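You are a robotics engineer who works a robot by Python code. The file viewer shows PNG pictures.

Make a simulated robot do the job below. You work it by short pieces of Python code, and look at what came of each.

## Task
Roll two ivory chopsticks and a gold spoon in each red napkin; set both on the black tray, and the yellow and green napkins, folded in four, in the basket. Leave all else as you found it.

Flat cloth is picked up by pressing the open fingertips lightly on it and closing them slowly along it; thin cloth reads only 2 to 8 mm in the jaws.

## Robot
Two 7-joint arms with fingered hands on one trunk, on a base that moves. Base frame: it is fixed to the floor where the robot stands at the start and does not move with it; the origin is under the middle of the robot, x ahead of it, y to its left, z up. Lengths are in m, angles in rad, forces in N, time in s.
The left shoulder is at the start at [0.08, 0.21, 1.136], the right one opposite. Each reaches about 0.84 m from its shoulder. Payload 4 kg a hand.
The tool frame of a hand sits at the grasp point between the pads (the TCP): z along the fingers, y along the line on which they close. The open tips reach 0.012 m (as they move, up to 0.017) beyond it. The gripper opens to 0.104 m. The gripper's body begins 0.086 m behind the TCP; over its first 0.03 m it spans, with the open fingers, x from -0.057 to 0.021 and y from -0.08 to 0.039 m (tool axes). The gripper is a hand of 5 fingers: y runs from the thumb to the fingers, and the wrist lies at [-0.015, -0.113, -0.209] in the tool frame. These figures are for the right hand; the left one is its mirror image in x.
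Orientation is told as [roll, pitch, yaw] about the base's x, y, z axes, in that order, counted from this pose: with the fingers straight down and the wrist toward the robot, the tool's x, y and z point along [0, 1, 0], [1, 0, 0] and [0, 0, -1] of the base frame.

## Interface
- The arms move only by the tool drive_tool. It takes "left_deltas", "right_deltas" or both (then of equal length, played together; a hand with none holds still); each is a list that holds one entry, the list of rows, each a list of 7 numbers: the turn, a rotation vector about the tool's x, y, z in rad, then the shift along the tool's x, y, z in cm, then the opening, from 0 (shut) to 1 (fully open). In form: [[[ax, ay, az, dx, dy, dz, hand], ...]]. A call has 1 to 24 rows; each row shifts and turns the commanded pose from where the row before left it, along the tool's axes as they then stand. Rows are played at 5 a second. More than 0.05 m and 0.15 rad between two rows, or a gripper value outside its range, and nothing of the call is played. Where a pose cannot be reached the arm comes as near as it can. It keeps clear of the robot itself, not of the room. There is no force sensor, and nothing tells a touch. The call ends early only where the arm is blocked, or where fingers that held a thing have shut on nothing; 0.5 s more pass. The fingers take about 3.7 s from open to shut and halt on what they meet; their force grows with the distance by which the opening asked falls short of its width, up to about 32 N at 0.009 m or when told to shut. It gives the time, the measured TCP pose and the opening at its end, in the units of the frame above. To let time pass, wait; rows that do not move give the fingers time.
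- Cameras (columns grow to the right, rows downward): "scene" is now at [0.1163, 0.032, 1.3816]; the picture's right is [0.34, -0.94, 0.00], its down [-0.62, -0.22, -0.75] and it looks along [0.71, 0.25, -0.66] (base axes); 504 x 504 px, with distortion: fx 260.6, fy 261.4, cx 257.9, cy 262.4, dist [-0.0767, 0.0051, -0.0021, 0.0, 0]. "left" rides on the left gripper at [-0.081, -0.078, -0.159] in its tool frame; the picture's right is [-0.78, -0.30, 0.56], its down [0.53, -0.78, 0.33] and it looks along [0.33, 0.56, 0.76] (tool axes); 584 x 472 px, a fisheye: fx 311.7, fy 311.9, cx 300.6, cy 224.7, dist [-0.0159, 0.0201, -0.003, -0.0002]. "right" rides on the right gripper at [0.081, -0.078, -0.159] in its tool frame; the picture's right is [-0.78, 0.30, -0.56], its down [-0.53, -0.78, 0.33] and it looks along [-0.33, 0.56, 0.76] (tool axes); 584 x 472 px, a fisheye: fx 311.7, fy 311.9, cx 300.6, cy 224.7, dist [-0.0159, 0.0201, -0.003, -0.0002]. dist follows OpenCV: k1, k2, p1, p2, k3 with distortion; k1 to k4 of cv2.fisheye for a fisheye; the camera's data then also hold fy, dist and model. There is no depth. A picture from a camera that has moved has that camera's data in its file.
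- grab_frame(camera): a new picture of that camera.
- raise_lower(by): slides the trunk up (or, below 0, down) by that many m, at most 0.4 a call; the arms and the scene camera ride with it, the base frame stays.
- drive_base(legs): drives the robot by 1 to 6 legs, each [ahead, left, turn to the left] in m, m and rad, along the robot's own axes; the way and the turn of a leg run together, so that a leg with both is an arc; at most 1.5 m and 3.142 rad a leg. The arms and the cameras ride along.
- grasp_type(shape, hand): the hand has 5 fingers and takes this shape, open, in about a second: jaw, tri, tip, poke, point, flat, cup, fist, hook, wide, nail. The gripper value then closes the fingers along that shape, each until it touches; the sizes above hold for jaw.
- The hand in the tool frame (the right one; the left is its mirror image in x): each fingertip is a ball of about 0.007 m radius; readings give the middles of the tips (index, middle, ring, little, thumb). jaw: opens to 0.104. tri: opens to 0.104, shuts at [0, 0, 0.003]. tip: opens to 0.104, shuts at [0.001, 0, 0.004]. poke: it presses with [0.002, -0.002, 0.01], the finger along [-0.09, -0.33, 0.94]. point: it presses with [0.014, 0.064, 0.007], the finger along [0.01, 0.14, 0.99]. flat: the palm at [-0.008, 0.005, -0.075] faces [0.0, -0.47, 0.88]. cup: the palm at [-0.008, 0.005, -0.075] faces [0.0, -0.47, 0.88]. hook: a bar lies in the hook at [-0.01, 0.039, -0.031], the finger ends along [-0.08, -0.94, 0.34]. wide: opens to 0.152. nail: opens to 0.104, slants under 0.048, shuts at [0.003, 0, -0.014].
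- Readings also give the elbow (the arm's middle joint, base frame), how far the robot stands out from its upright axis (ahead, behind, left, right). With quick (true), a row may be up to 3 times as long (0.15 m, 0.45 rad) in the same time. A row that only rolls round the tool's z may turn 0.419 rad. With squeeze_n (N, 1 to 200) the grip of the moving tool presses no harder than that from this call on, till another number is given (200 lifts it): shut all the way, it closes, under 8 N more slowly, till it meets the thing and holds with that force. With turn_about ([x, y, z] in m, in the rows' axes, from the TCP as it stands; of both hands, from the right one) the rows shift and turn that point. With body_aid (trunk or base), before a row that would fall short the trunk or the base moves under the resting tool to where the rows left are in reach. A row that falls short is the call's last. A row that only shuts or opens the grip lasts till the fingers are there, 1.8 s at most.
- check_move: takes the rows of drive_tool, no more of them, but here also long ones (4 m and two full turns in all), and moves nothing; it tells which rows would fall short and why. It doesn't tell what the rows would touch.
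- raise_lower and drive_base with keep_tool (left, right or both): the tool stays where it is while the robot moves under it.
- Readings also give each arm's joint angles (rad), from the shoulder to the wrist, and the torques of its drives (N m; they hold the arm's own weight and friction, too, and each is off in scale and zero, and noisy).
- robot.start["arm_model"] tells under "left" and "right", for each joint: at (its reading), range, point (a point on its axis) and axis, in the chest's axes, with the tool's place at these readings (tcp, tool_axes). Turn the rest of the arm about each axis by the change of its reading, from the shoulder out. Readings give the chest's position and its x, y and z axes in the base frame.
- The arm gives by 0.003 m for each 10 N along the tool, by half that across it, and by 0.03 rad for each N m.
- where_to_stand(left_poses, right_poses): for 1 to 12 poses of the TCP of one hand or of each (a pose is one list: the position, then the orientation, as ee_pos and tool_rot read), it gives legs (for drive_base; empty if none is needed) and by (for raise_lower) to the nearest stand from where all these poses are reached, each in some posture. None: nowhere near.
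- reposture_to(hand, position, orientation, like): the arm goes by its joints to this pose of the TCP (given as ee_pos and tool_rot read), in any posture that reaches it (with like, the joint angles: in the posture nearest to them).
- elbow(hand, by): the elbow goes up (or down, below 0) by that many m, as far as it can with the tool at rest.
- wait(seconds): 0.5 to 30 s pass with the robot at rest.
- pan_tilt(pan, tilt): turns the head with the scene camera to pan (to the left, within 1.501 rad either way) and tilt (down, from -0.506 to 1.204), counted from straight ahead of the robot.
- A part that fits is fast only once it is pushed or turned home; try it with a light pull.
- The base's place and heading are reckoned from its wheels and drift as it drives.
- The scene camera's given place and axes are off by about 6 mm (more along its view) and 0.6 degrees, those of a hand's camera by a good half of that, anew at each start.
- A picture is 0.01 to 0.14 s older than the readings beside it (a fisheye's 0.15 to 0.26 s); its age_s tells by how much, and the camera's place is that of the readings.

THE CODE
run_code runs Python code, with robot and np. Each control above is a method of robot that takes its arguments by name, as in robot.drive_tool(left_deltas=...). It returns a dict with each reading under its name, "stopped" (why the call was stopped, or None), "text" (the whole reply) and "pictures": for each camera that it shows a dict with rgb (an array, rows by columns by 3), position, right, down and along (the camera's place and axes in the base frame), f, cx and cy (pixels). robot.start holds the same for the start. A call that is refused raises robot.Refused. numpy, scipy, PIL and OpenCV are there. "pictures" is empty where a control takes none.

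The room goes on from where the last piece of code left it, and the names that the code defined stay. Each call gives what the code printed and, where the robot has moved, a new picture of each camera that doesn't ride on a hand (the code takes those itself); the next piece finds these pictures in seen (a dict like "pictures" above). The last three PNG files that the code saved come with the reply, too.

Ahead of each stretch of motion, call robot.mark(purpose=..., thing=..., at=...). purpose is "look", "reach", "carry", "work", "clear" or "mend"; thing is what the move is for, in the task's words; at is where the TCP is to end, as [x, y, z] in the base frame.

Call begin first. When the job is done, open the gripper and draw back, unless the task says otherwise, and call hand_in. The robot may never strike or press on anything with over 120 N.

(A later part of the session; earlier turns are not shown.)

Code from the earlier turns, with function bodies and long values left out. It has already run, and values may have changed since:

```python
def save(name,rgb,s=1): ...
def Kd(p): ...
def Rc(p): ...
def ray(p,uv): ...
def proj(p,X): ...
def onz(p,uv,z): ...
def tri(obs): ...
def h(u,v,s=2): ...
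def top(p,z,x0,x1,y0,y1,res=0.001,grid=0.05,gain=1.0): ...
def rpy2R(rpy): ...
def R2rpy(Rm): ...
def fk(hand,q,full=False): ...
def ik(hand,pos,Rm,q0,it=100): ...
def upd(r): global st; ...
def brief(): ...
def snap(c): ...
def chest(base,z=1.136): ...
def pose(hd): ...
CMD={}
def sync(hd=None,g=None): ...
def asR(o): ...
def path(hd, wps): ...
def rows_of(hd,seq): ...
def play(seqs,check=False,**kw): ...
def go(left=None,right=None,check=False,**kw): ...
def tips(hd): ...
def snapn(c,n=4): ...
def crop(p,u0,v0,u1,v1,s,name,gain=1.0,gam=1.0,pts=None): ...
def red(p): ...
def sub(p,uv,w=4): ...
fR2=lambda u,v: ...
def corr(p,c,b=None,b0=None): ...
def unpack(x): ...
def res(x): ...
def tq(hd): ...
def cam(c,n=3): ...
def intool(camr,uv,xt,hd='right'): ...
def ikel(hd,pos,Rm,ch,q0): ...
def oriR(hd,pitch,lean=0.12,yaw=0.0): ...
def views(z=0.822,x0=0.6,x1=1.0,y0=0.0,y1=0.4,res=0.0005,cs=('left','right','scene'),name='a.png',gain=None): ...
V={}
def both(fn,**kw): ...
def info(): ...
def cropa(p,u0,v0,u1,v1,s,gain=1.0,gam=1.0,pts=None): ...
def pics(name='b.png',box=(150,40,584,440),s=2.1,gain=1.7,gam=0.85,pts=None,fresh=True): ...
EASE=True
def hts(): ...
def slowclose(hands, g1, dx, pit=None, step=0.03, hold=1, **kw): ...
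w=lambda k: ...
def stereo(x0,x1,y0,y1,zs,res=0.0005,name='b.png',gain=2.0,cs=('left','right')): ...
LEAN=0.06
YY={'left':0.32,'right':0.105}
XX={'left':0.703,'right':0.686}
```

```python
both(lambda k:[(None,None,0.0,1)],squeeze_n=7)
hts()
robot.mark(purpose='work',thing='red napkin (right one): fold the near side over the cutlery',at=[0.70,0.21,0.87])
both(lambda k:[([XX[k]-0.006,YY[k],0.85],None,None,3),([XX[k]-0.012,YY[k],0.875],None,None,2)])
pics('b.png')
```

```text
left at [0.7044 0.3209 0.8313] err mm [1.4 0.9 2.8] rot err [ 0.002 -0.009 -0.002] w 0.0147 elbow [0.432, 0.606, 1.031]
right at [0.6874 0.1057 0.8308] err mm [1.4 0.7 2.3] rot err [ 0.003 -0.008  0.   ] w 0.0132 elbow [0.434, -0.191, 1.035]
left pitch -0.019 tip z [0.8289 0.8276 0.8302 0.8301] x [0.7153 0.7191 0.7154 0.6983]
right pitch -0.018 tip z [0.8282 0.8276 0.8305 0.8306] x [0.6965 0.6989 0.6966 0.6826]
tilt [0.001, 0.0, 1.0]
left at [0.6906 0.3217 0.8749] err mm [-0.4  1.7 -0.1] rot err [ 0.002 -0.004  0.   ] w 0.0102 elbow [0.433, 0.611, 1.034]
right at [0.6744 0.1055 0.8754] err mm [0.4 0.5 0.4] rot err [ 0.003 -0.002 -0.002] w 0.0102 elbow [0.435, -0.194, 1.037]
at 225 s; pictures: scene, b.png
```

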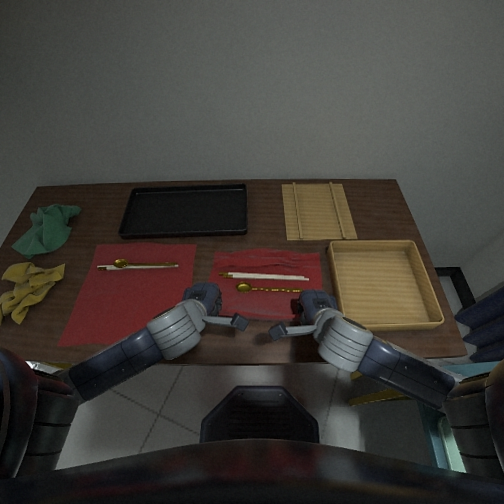

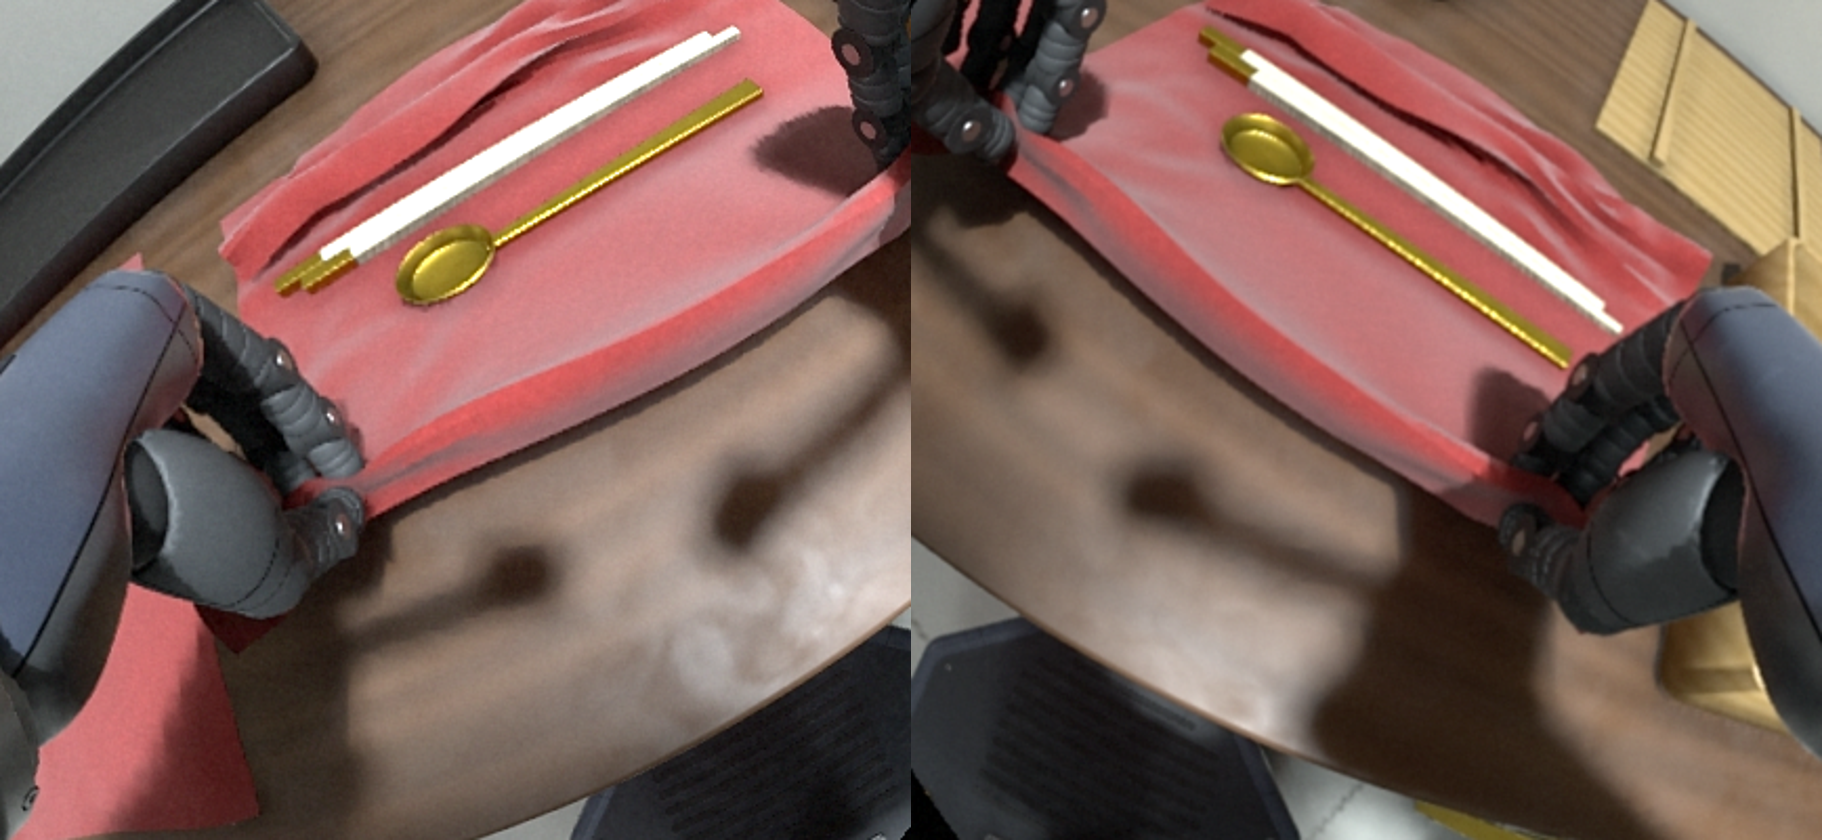

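```python
views(0.822,0.6,1.0,0.0,0.42,0.0007,name='a.png')
```

```text
at 225 s; pictures: a.png
```

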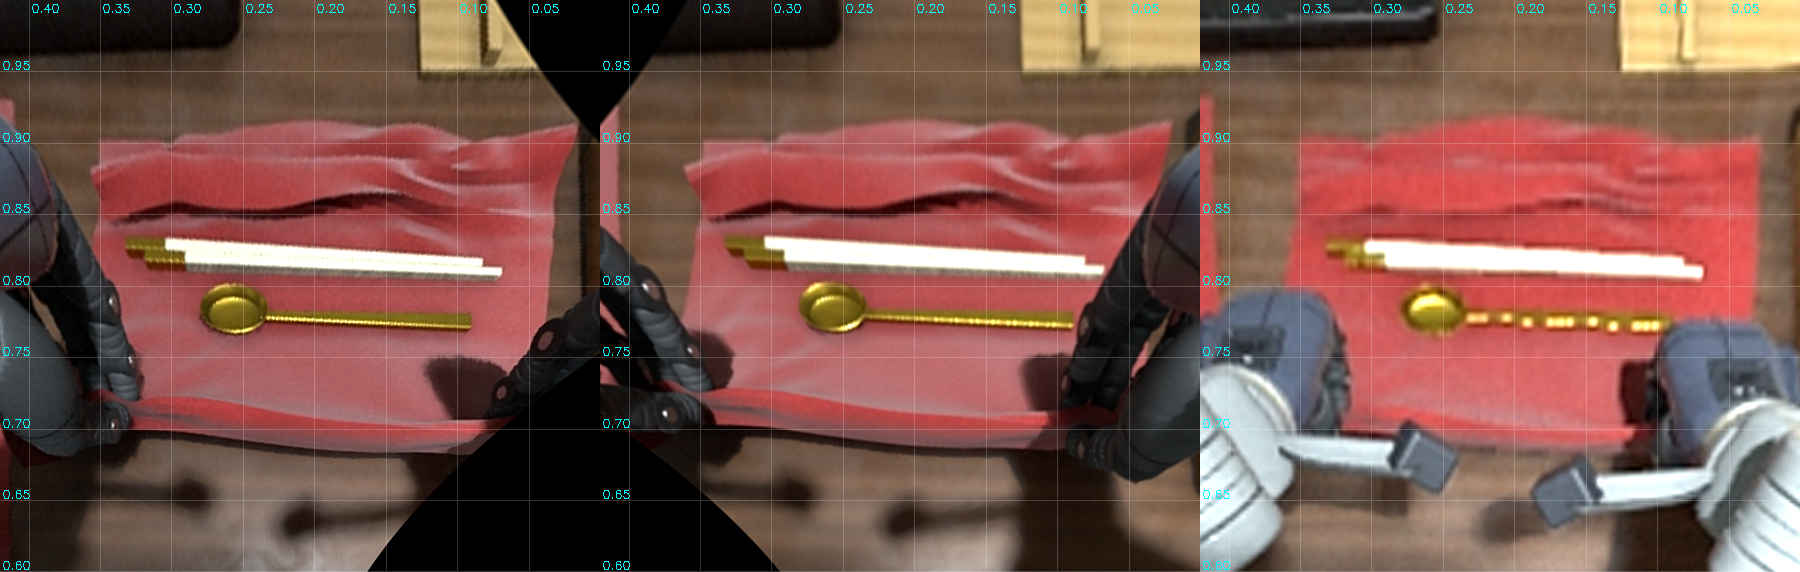

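```python
robot.mark(purpose='work',thing='red napkin (right one): fold the near side over the cutlery',at=[0.80,0.21,0.955])
dx={'left':0.005,'right':-0.005}
both(lambda k:[([0.745+dx[k],YY[k],0.912],None,None,4),([0.80+dx[k],YY[k],0.953],oriR(k,0.0,LEAN),None,6)])
pics('b.png',box=(100,40,584,470),s=1.9)
```

```text
left at [0.8054 0.321  0.9535] err mm [0.4 1.  0.5] rot err [ 0.002 -0.005 -0.002] w 0.0102 elbow [0.525, 0.557, 1.019]
right at [0.7959 0.1056 0.9534] err mm [0.9 0.6 0.4] rot err [ 0.001 -0.005  0.   ] w 0.0105 elbow [0.517, -0.125, 1.01]
at 228 s; pictures: scene, b.png
```

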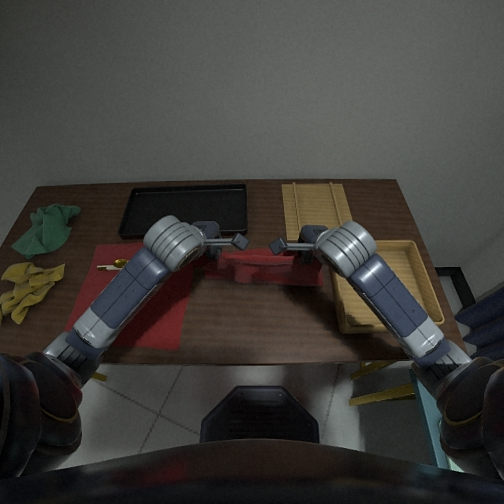

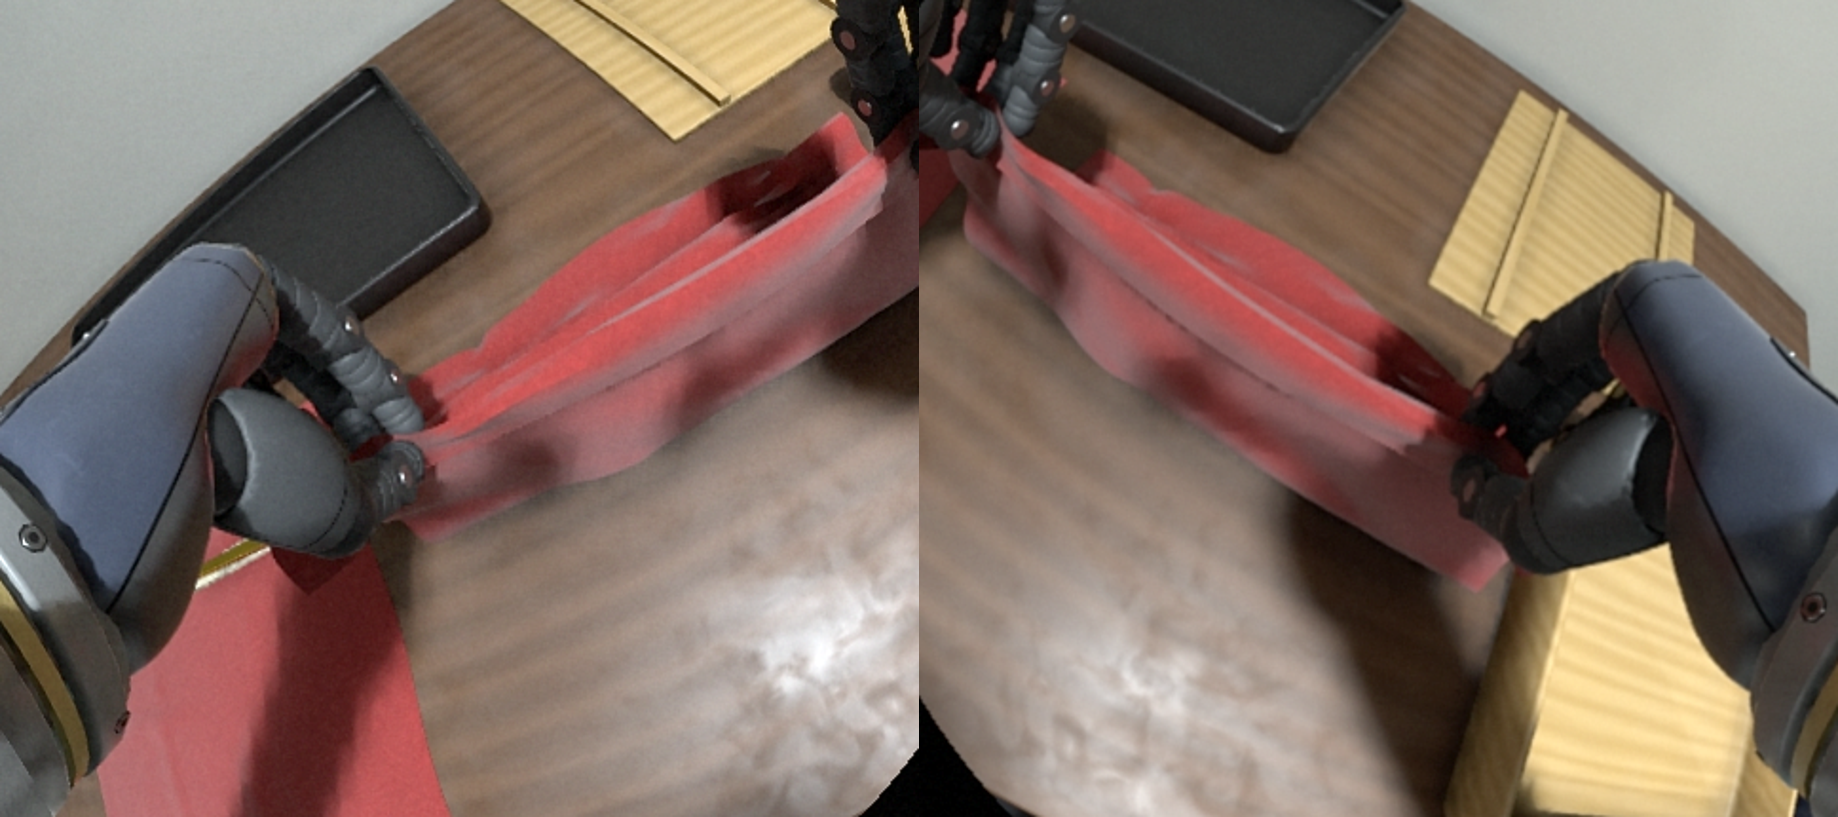

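```python
views(0.822,0.68,1.0,0.0,0.42,0.0007,name='a.png')
crop(V['scene'],190,220,340,310,8,'c.png',gain=2.2)
```

```text
at 228 s; pictures: a.png, c.png
```

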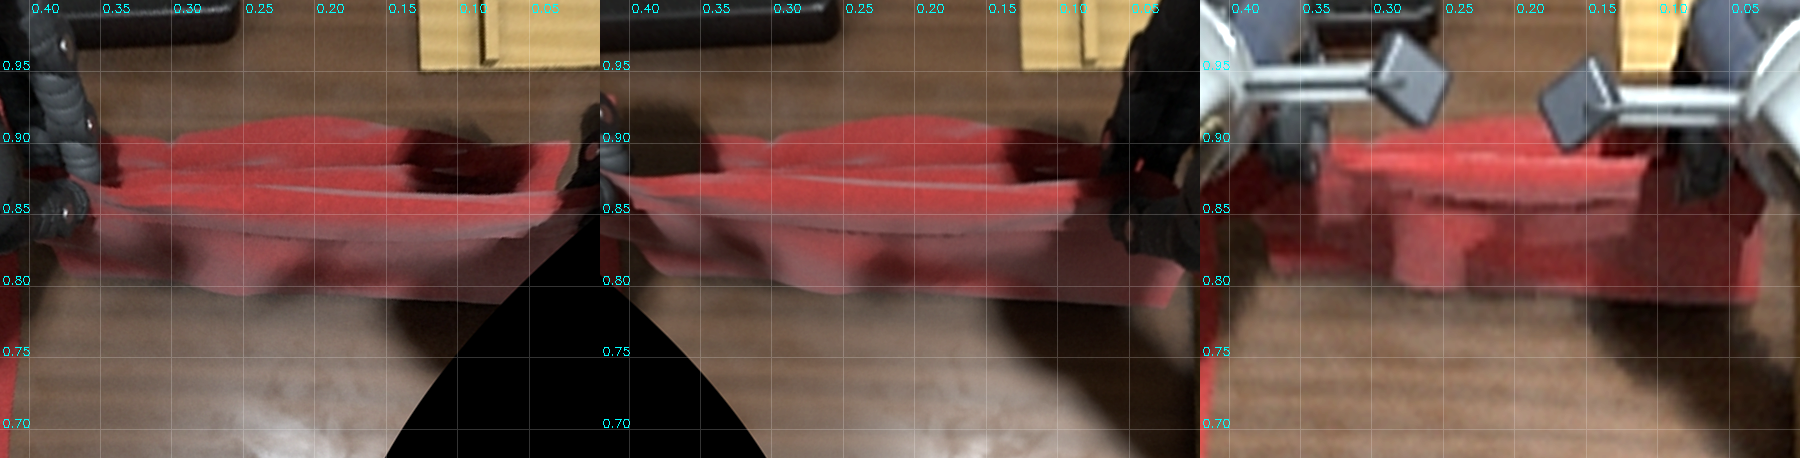

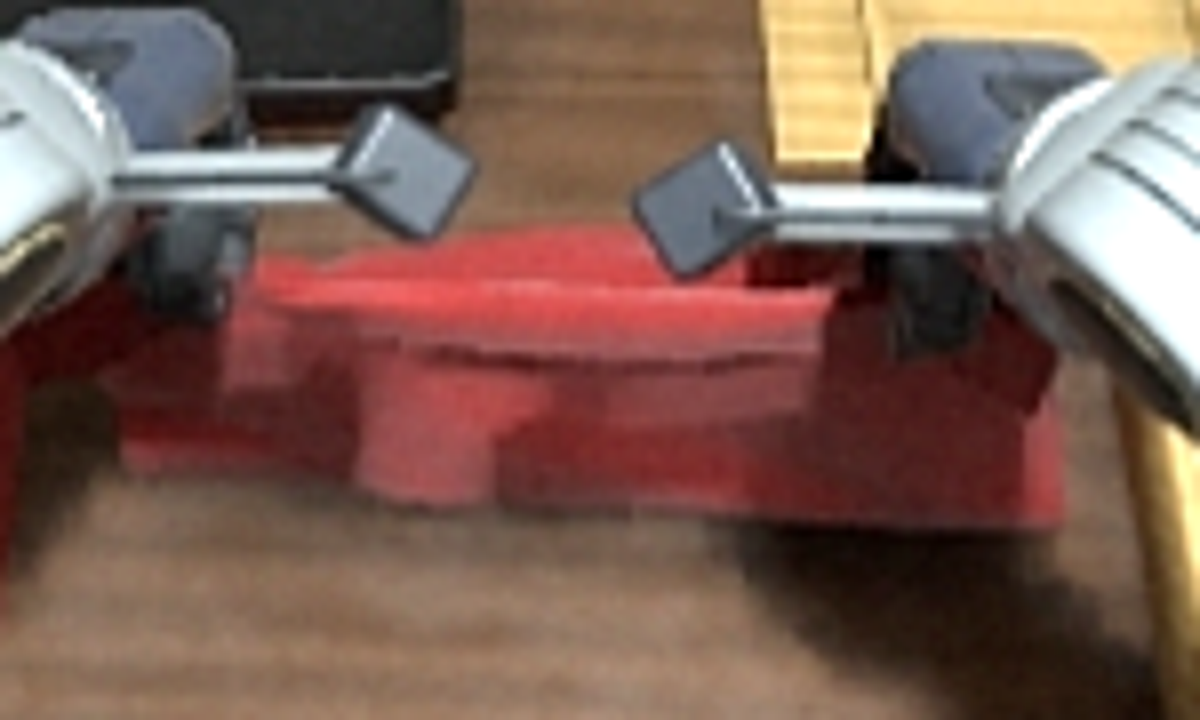

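```python
robot.mark(purpose='work',thing='red napkin (right one): fold the near side over the cutlery',at=[0.945,0.21,0.875])
both(lambda k:[([0.86+dx[k],YY[k],0.952],oriR(k,0.0,LEAN),None,4),([0.915+dx[k],YY[k],0.917],None,None,4),([0.945+dx[k],YY[k],0.875],oriR(k,0.0,LEAN),None,4)])
pics('b.png',box=(100,40,584,470),s=1.9)
views(0.825,0.68,1.02,0.0,0.42,0.0007,name='a.png')
```

```text
left at [0.9506 0.3211 0.8758] err mm [0.6 1.1 0.8] rot err [ 0.002 -0.004 -0.002] w 0.0099 elbow [0.598, 0.533, 1.049]
right at [0.9406 0.1056 0.8762] err mm [0.6 0.6 1.2] rot err [ 0.001 -0.005  0.   ] w 0.0105 elbow [0.591, -0.108, 1.04]
at 231 s; pictures: scene, b.png, a.png
```

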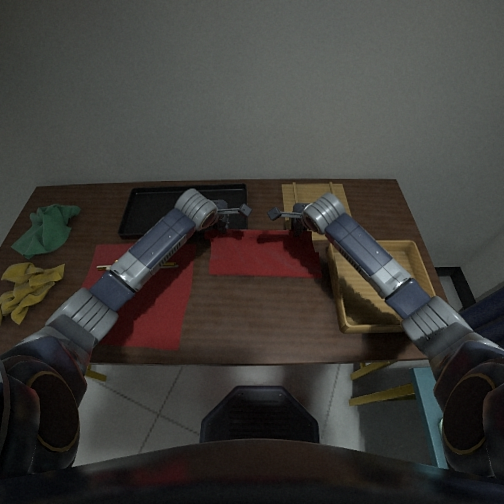

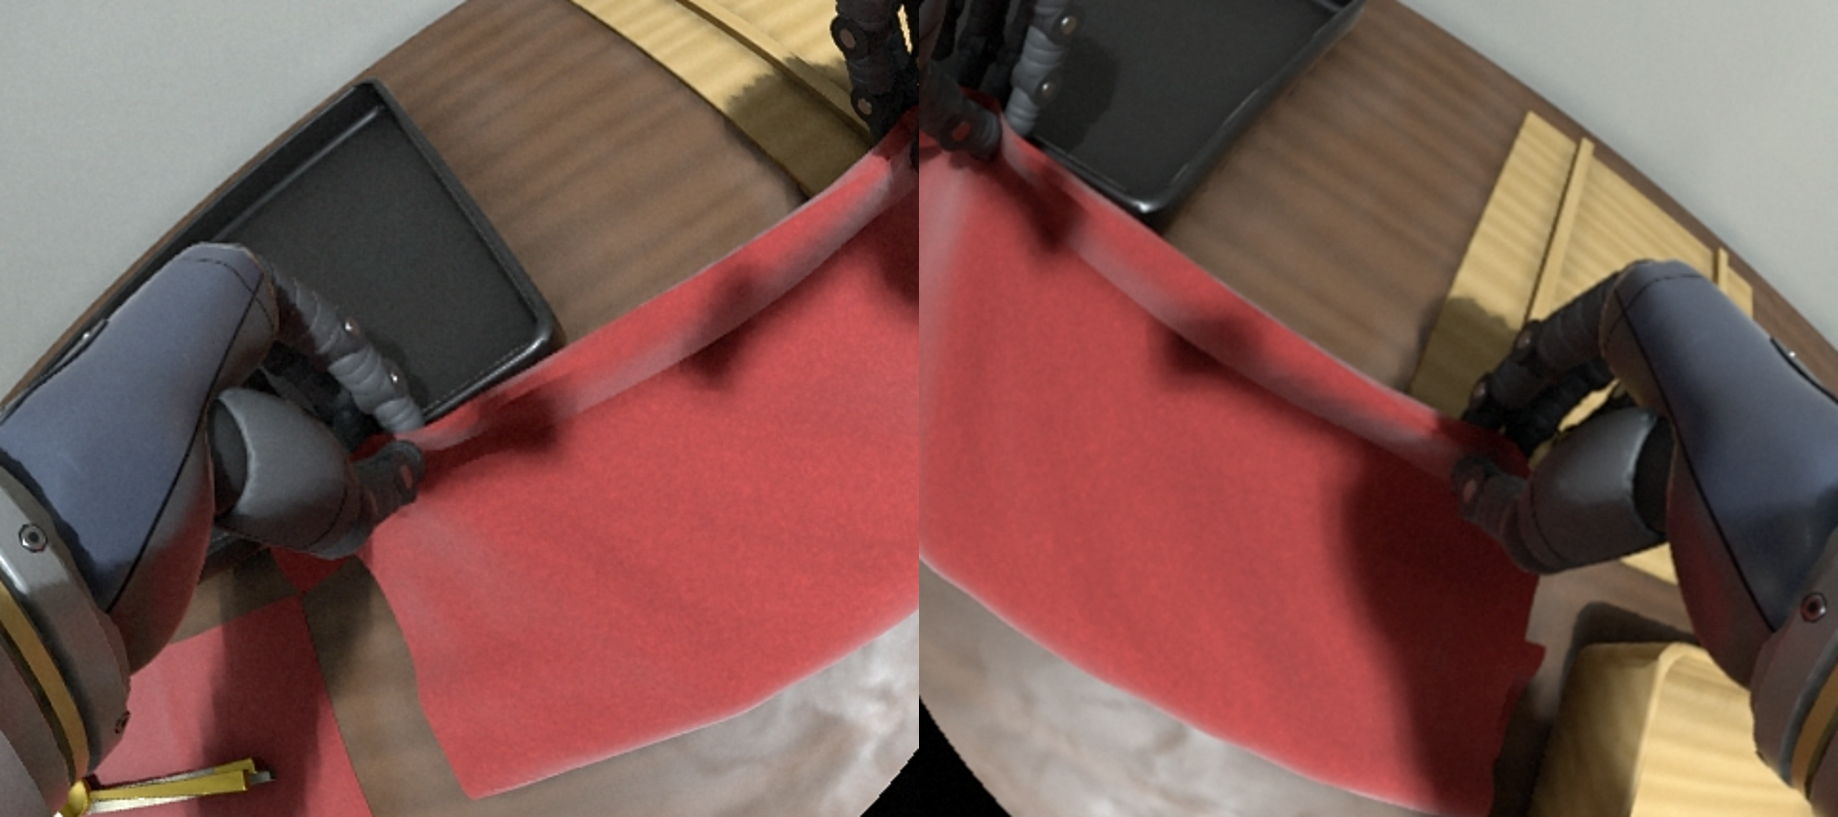

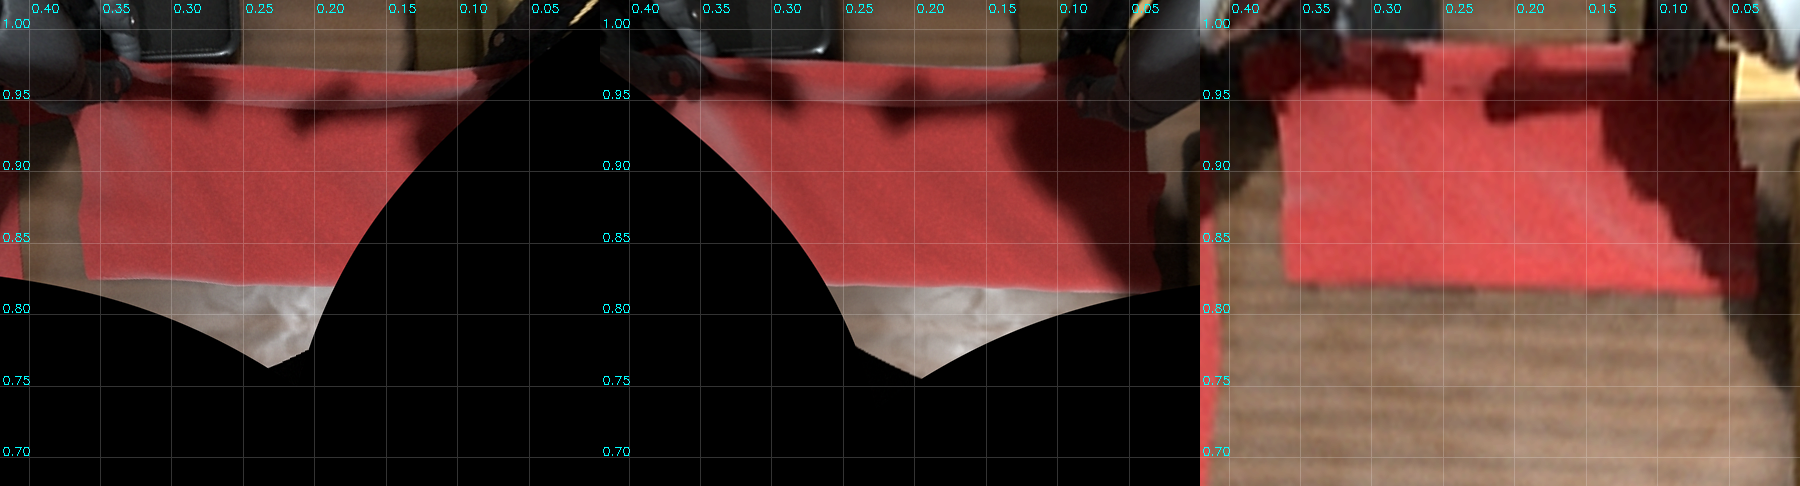

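```python
robot.mark(purpose='work',thing='red napkin (right one): roll the cutlery on by pulling the sheet',at=[1.005,0.21,0.88])
both(lambda k:[([0.98+dx[k]*0.5,YY[k],0.887],oriR(k,-0.1,LEAN),None,4),([1.005,YY[k],0.878],oriR(k,-0.2,LEAN),None,4)])
pics('b.png',box=(100,40,584,470),s=1.9)
views(0.825,0.72,1.08,0.0,0.42,0.0007,name='a.png')
```

```text
left at [1.0058 0.3213 0.8787] err mm [0.8 1.3 0.7] rot err [ 0.004 -0.002 -0.004] w 0.0099 elbow [0.606, 0.525, 1.052]
right at [1.0058 0.1051 0.8788] err mm [0.8 0.1 0.8] rot err [-0.001  0.001  0.002] w 0.0105 elbow [0.607, -0.099, 1.049]
at 233 s; pictures: scene, b.png, a.png
```

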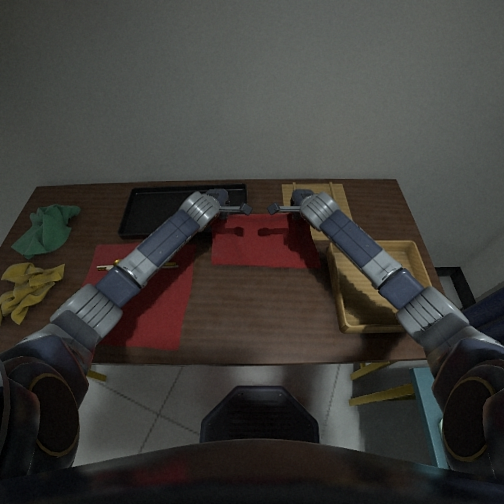

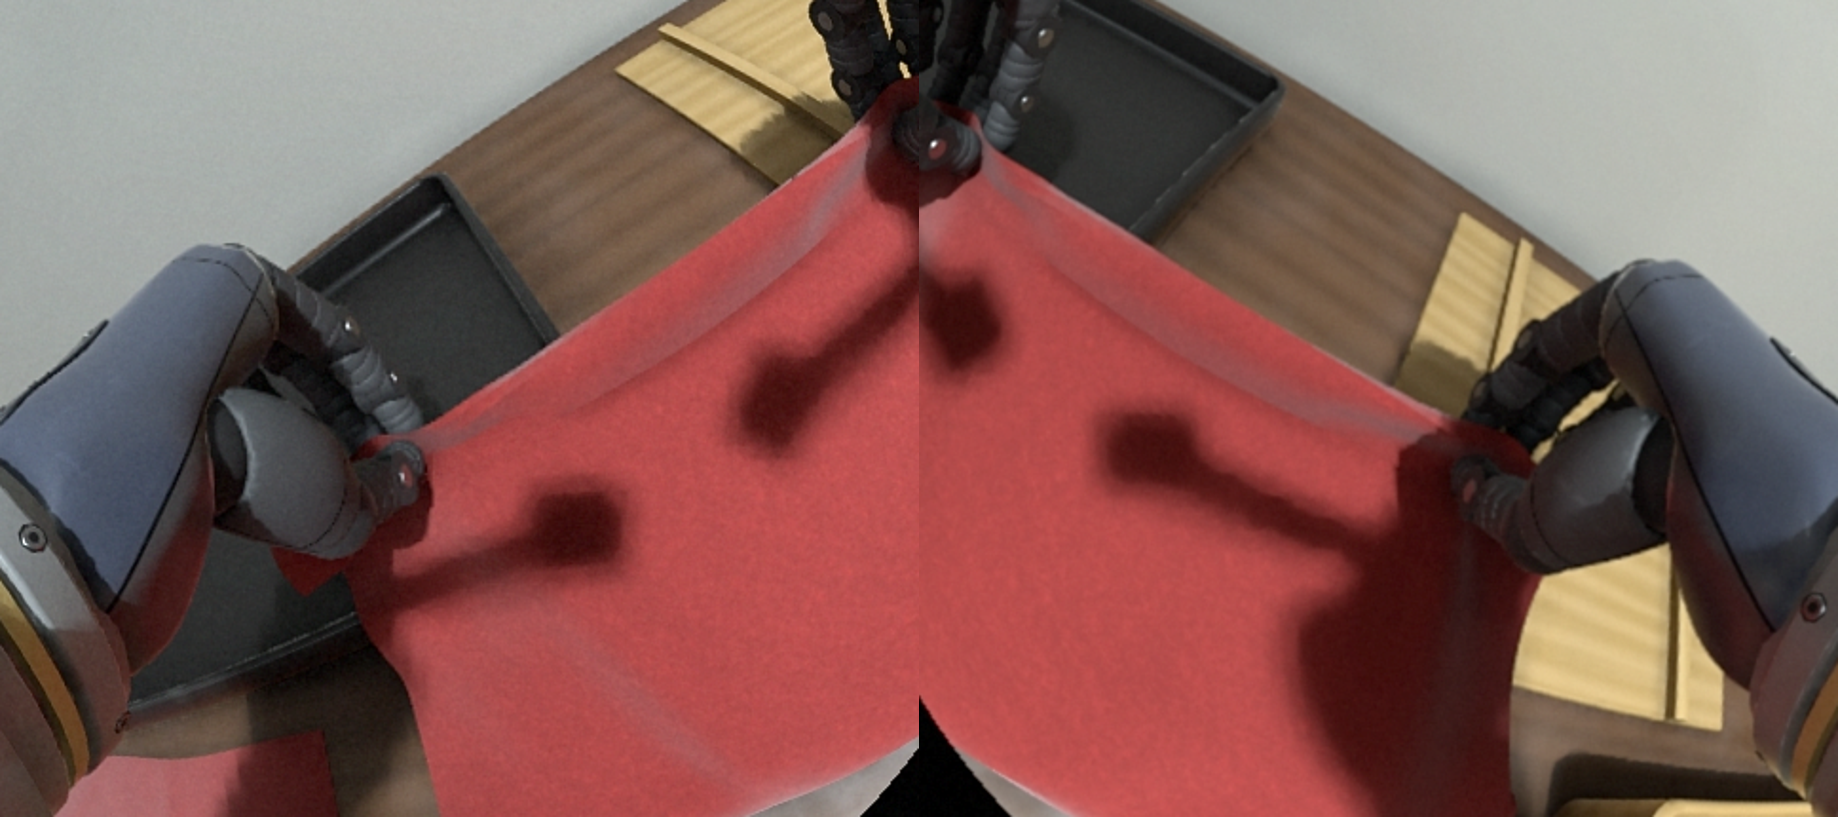

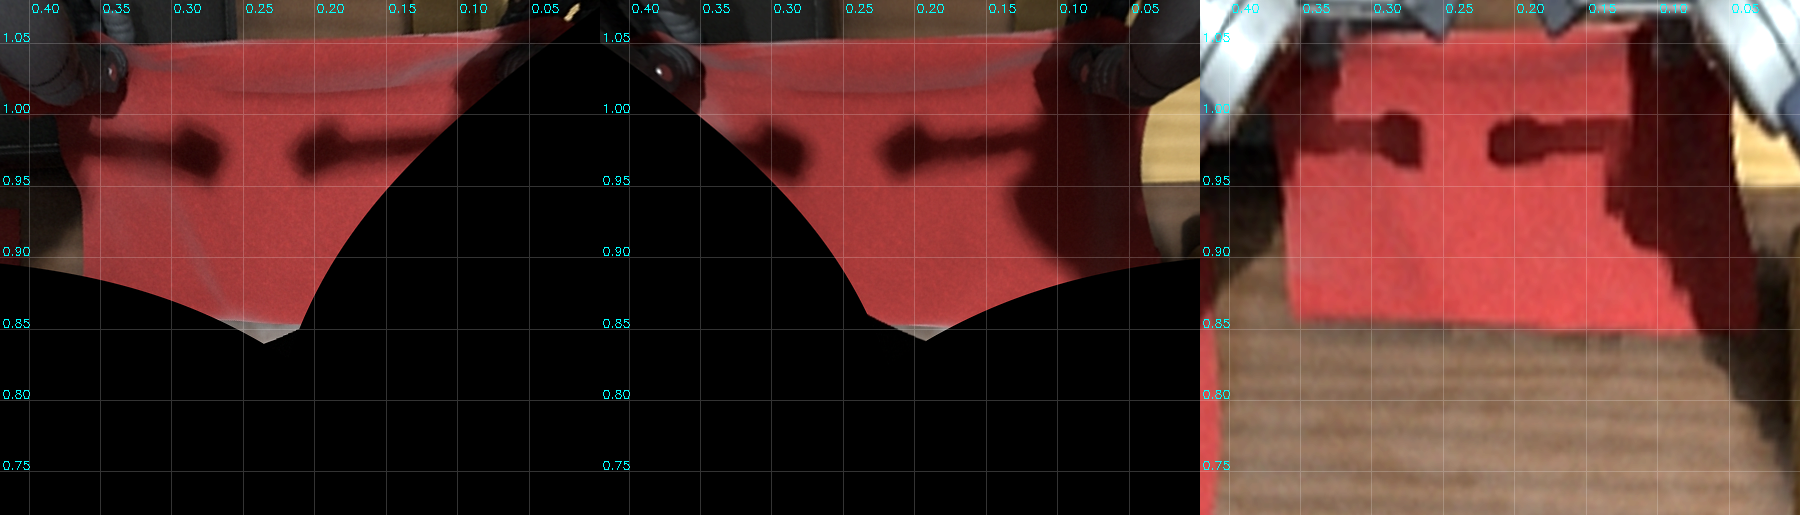

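```python
robot.mark(purpose='clear',thing='red napkin (right one): let go of the sheet',at=[1.005,0.21,0.90])
both(lambda k:[(None,None,0.3,1)],squeeze_n=7)
LEAN=0.1; YY={'left':0.303,'right':0.11}
robot.mark(purpose='reach',thing='red napkin bundle with the cutlery',at=[0.885,0.207,0.90])
both(lambda k:[([1.003,CMD[k][0][1],0.905],oriR(k,-0.15,0.07),0.45,3),([0.885,YY[k],0.90],oriR(k,-0.02,LEAN),0.8,7)],squeeze_n=7)
pics('b.png',box=(100,0,584,430),s=1.9)
views(0.825,0.78,1.08,0.0,0.42,0.0007,name='a.png')
```

```text
left at [1.0055 0.3214 0.8788] err mm [0.5 1.4 0.8] rot err [ 0.004 -0.002 -0.004] w 0.0297 elbow [0.606, 0.525, 1.052]
right at [1.0056 0.1052 0.879 ] err mm [0.6 0.2 1. ] rot err [-0.001  0.001  0.002] w 0.03 elbow [0.607, -0.099, 1.049]
left at [0.8851 0.3046 0.9004] err mm [0.1 1.6 0.4] rot err [ 0.004 -0.004  0.005] w 0.084 elbow [0.556, 0.541, 1.025]
right at [0.8852 0.1103 0.9007] err mm [0.2 0.3 0.7] rot err [ 0.005 -0.001 -0.005] w 0.0843 elbow [0.55, -0.119, 1.02]
at 236 s; pictures: scene, b.png, a.png
```

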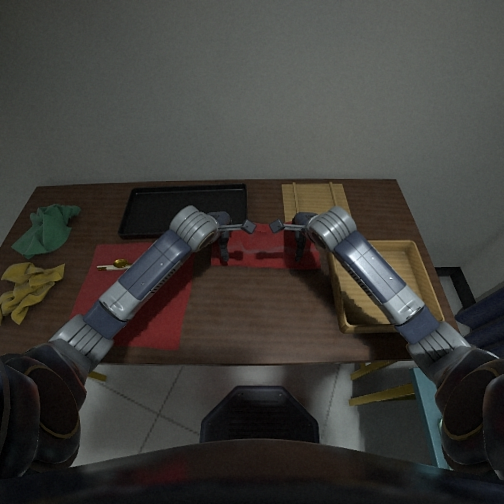

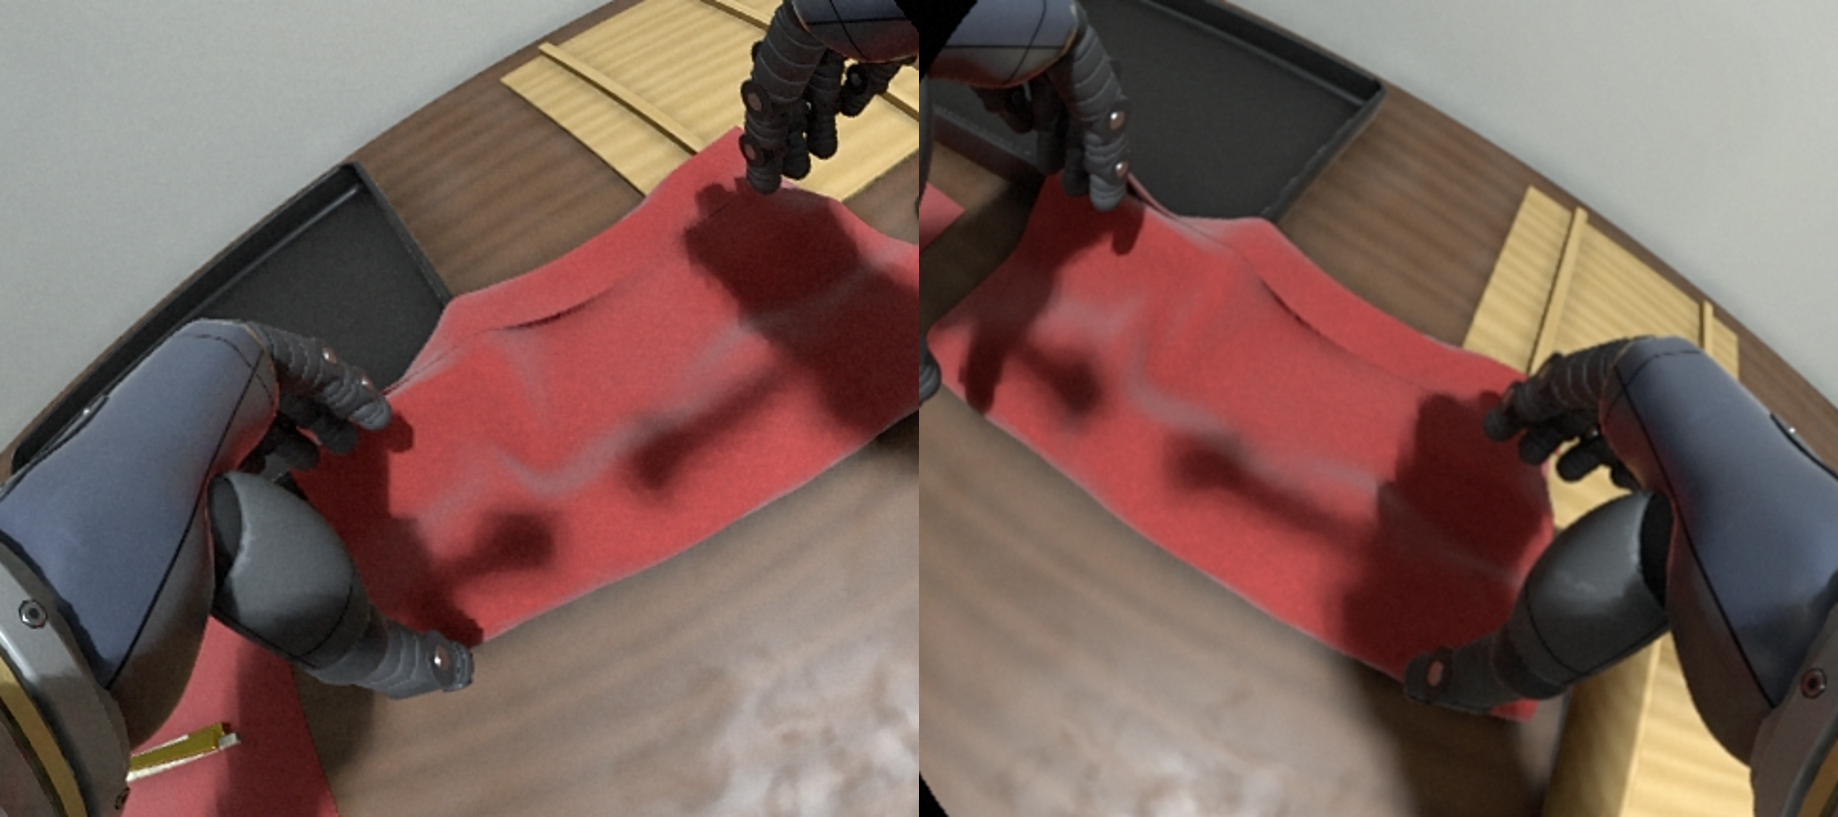

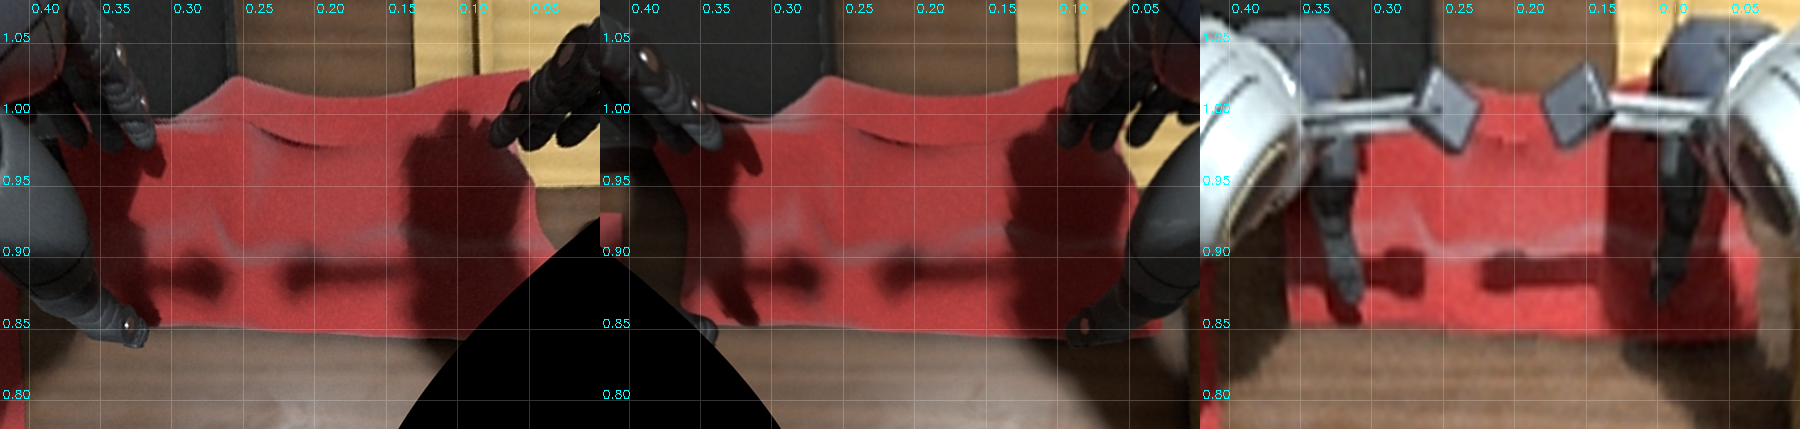

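```python
XX={'left':0.883,'right':0.878}
robot.mark(purpose='reach',thing='red napkin bundle with the cutlery',at=[0.88,0.207,0.8285])
both(lambda k:[([XX[k],YY[k],0.845],oriR(k,-0.02,LEAN),0.72,4),([XX[k],YY[k],0.8285],None,None,4)],squeeze_n=7)
hts()
pics('b.png',box=(100,0,584,430),s=1.9)
```

```text
left at [0.8836 0.3041 0.8325] err mm [0.6 1.1 4. ] rot err [ 0.006 -0.003  0.003] w 0.0762 elbow [0.534, 0.53, 1.01]
right at [0.8785 0.1107 0.8325] err mm [0.5 0.7 4. ] rot err [ 0.005 -0.001 -0.003] w 0.072 elbow [0.522, -0.107, 1.003]
left pitch -0.023 tip z [0.8304 0.8282 0.8306 0.8278] x [0.9288 0.928  0.9287 0.8389]
right pitch -0.021 tip z [0.8301 0.8285 0.8306 0.8283] x [0.9209 0.9221 0.9196 0.8365]
tilt [0.0011, 0.0, 1.0]
at 239 s; pictures: scene, b.png
```

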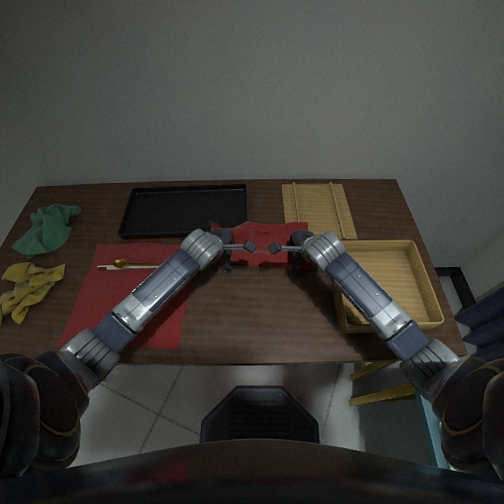

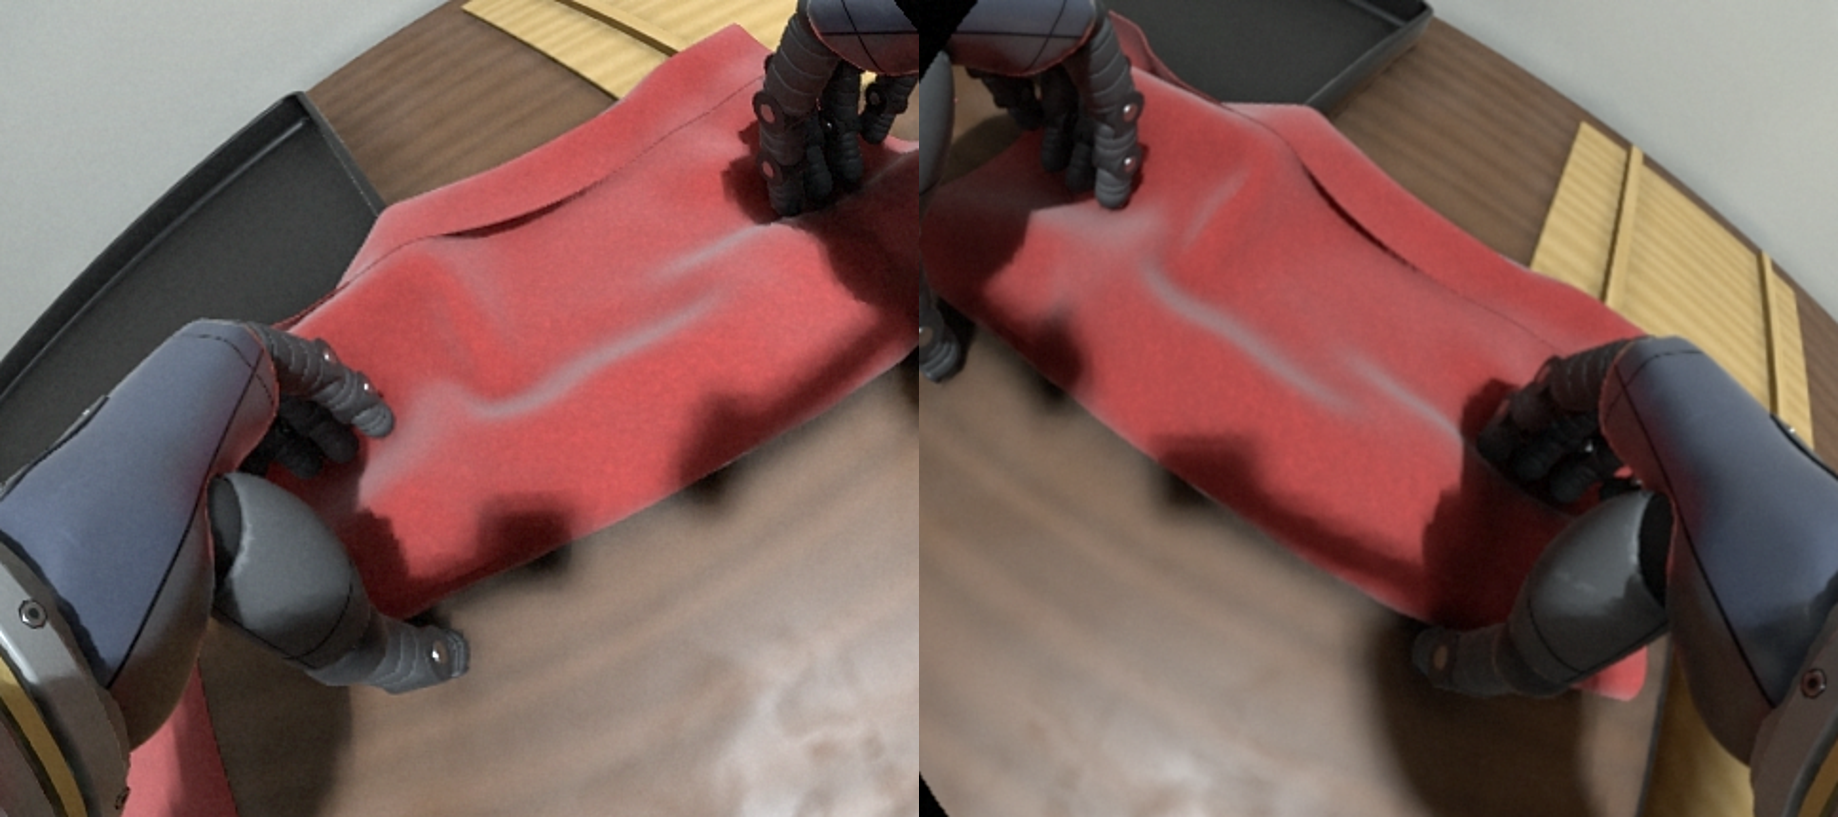

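```python
slowclose(['left','right'],0.27,[-0.012,0,0],step=0.05,hold=1,squeeze_n=7)
hts()
pics('b.png',box=(100,0,584,430),s=1.9)
```

```text
left at [0.8729 0.3044 0.8317] err mm [1.9 1.4 3.2] rot err [ 0.008 -0.011  0.002] w 0.0288 elbow [0.52, 0.529, 1.003]
right at [0.8681 0.1102 0.8312] err mm [2.1 0.2 2.7] rot err [ 0.003 -0.008 -0.005] w 0.0279 elbow [0.508, -0.104, 0.997]
left pitch -0.031 tip z [0.8303 0.8289 0.8291 0.8303] x [0.8914 0.8945 0.8921 0.8579]
right pitch -0.028 tip z [0.8296 0.8283 0.8286 0.8296] x [0.8873 0.8888 0.8846 0.8541]
tilt [0.0017, 0.0, 1.0]
at 242 s; pictures: scene, b.png
```

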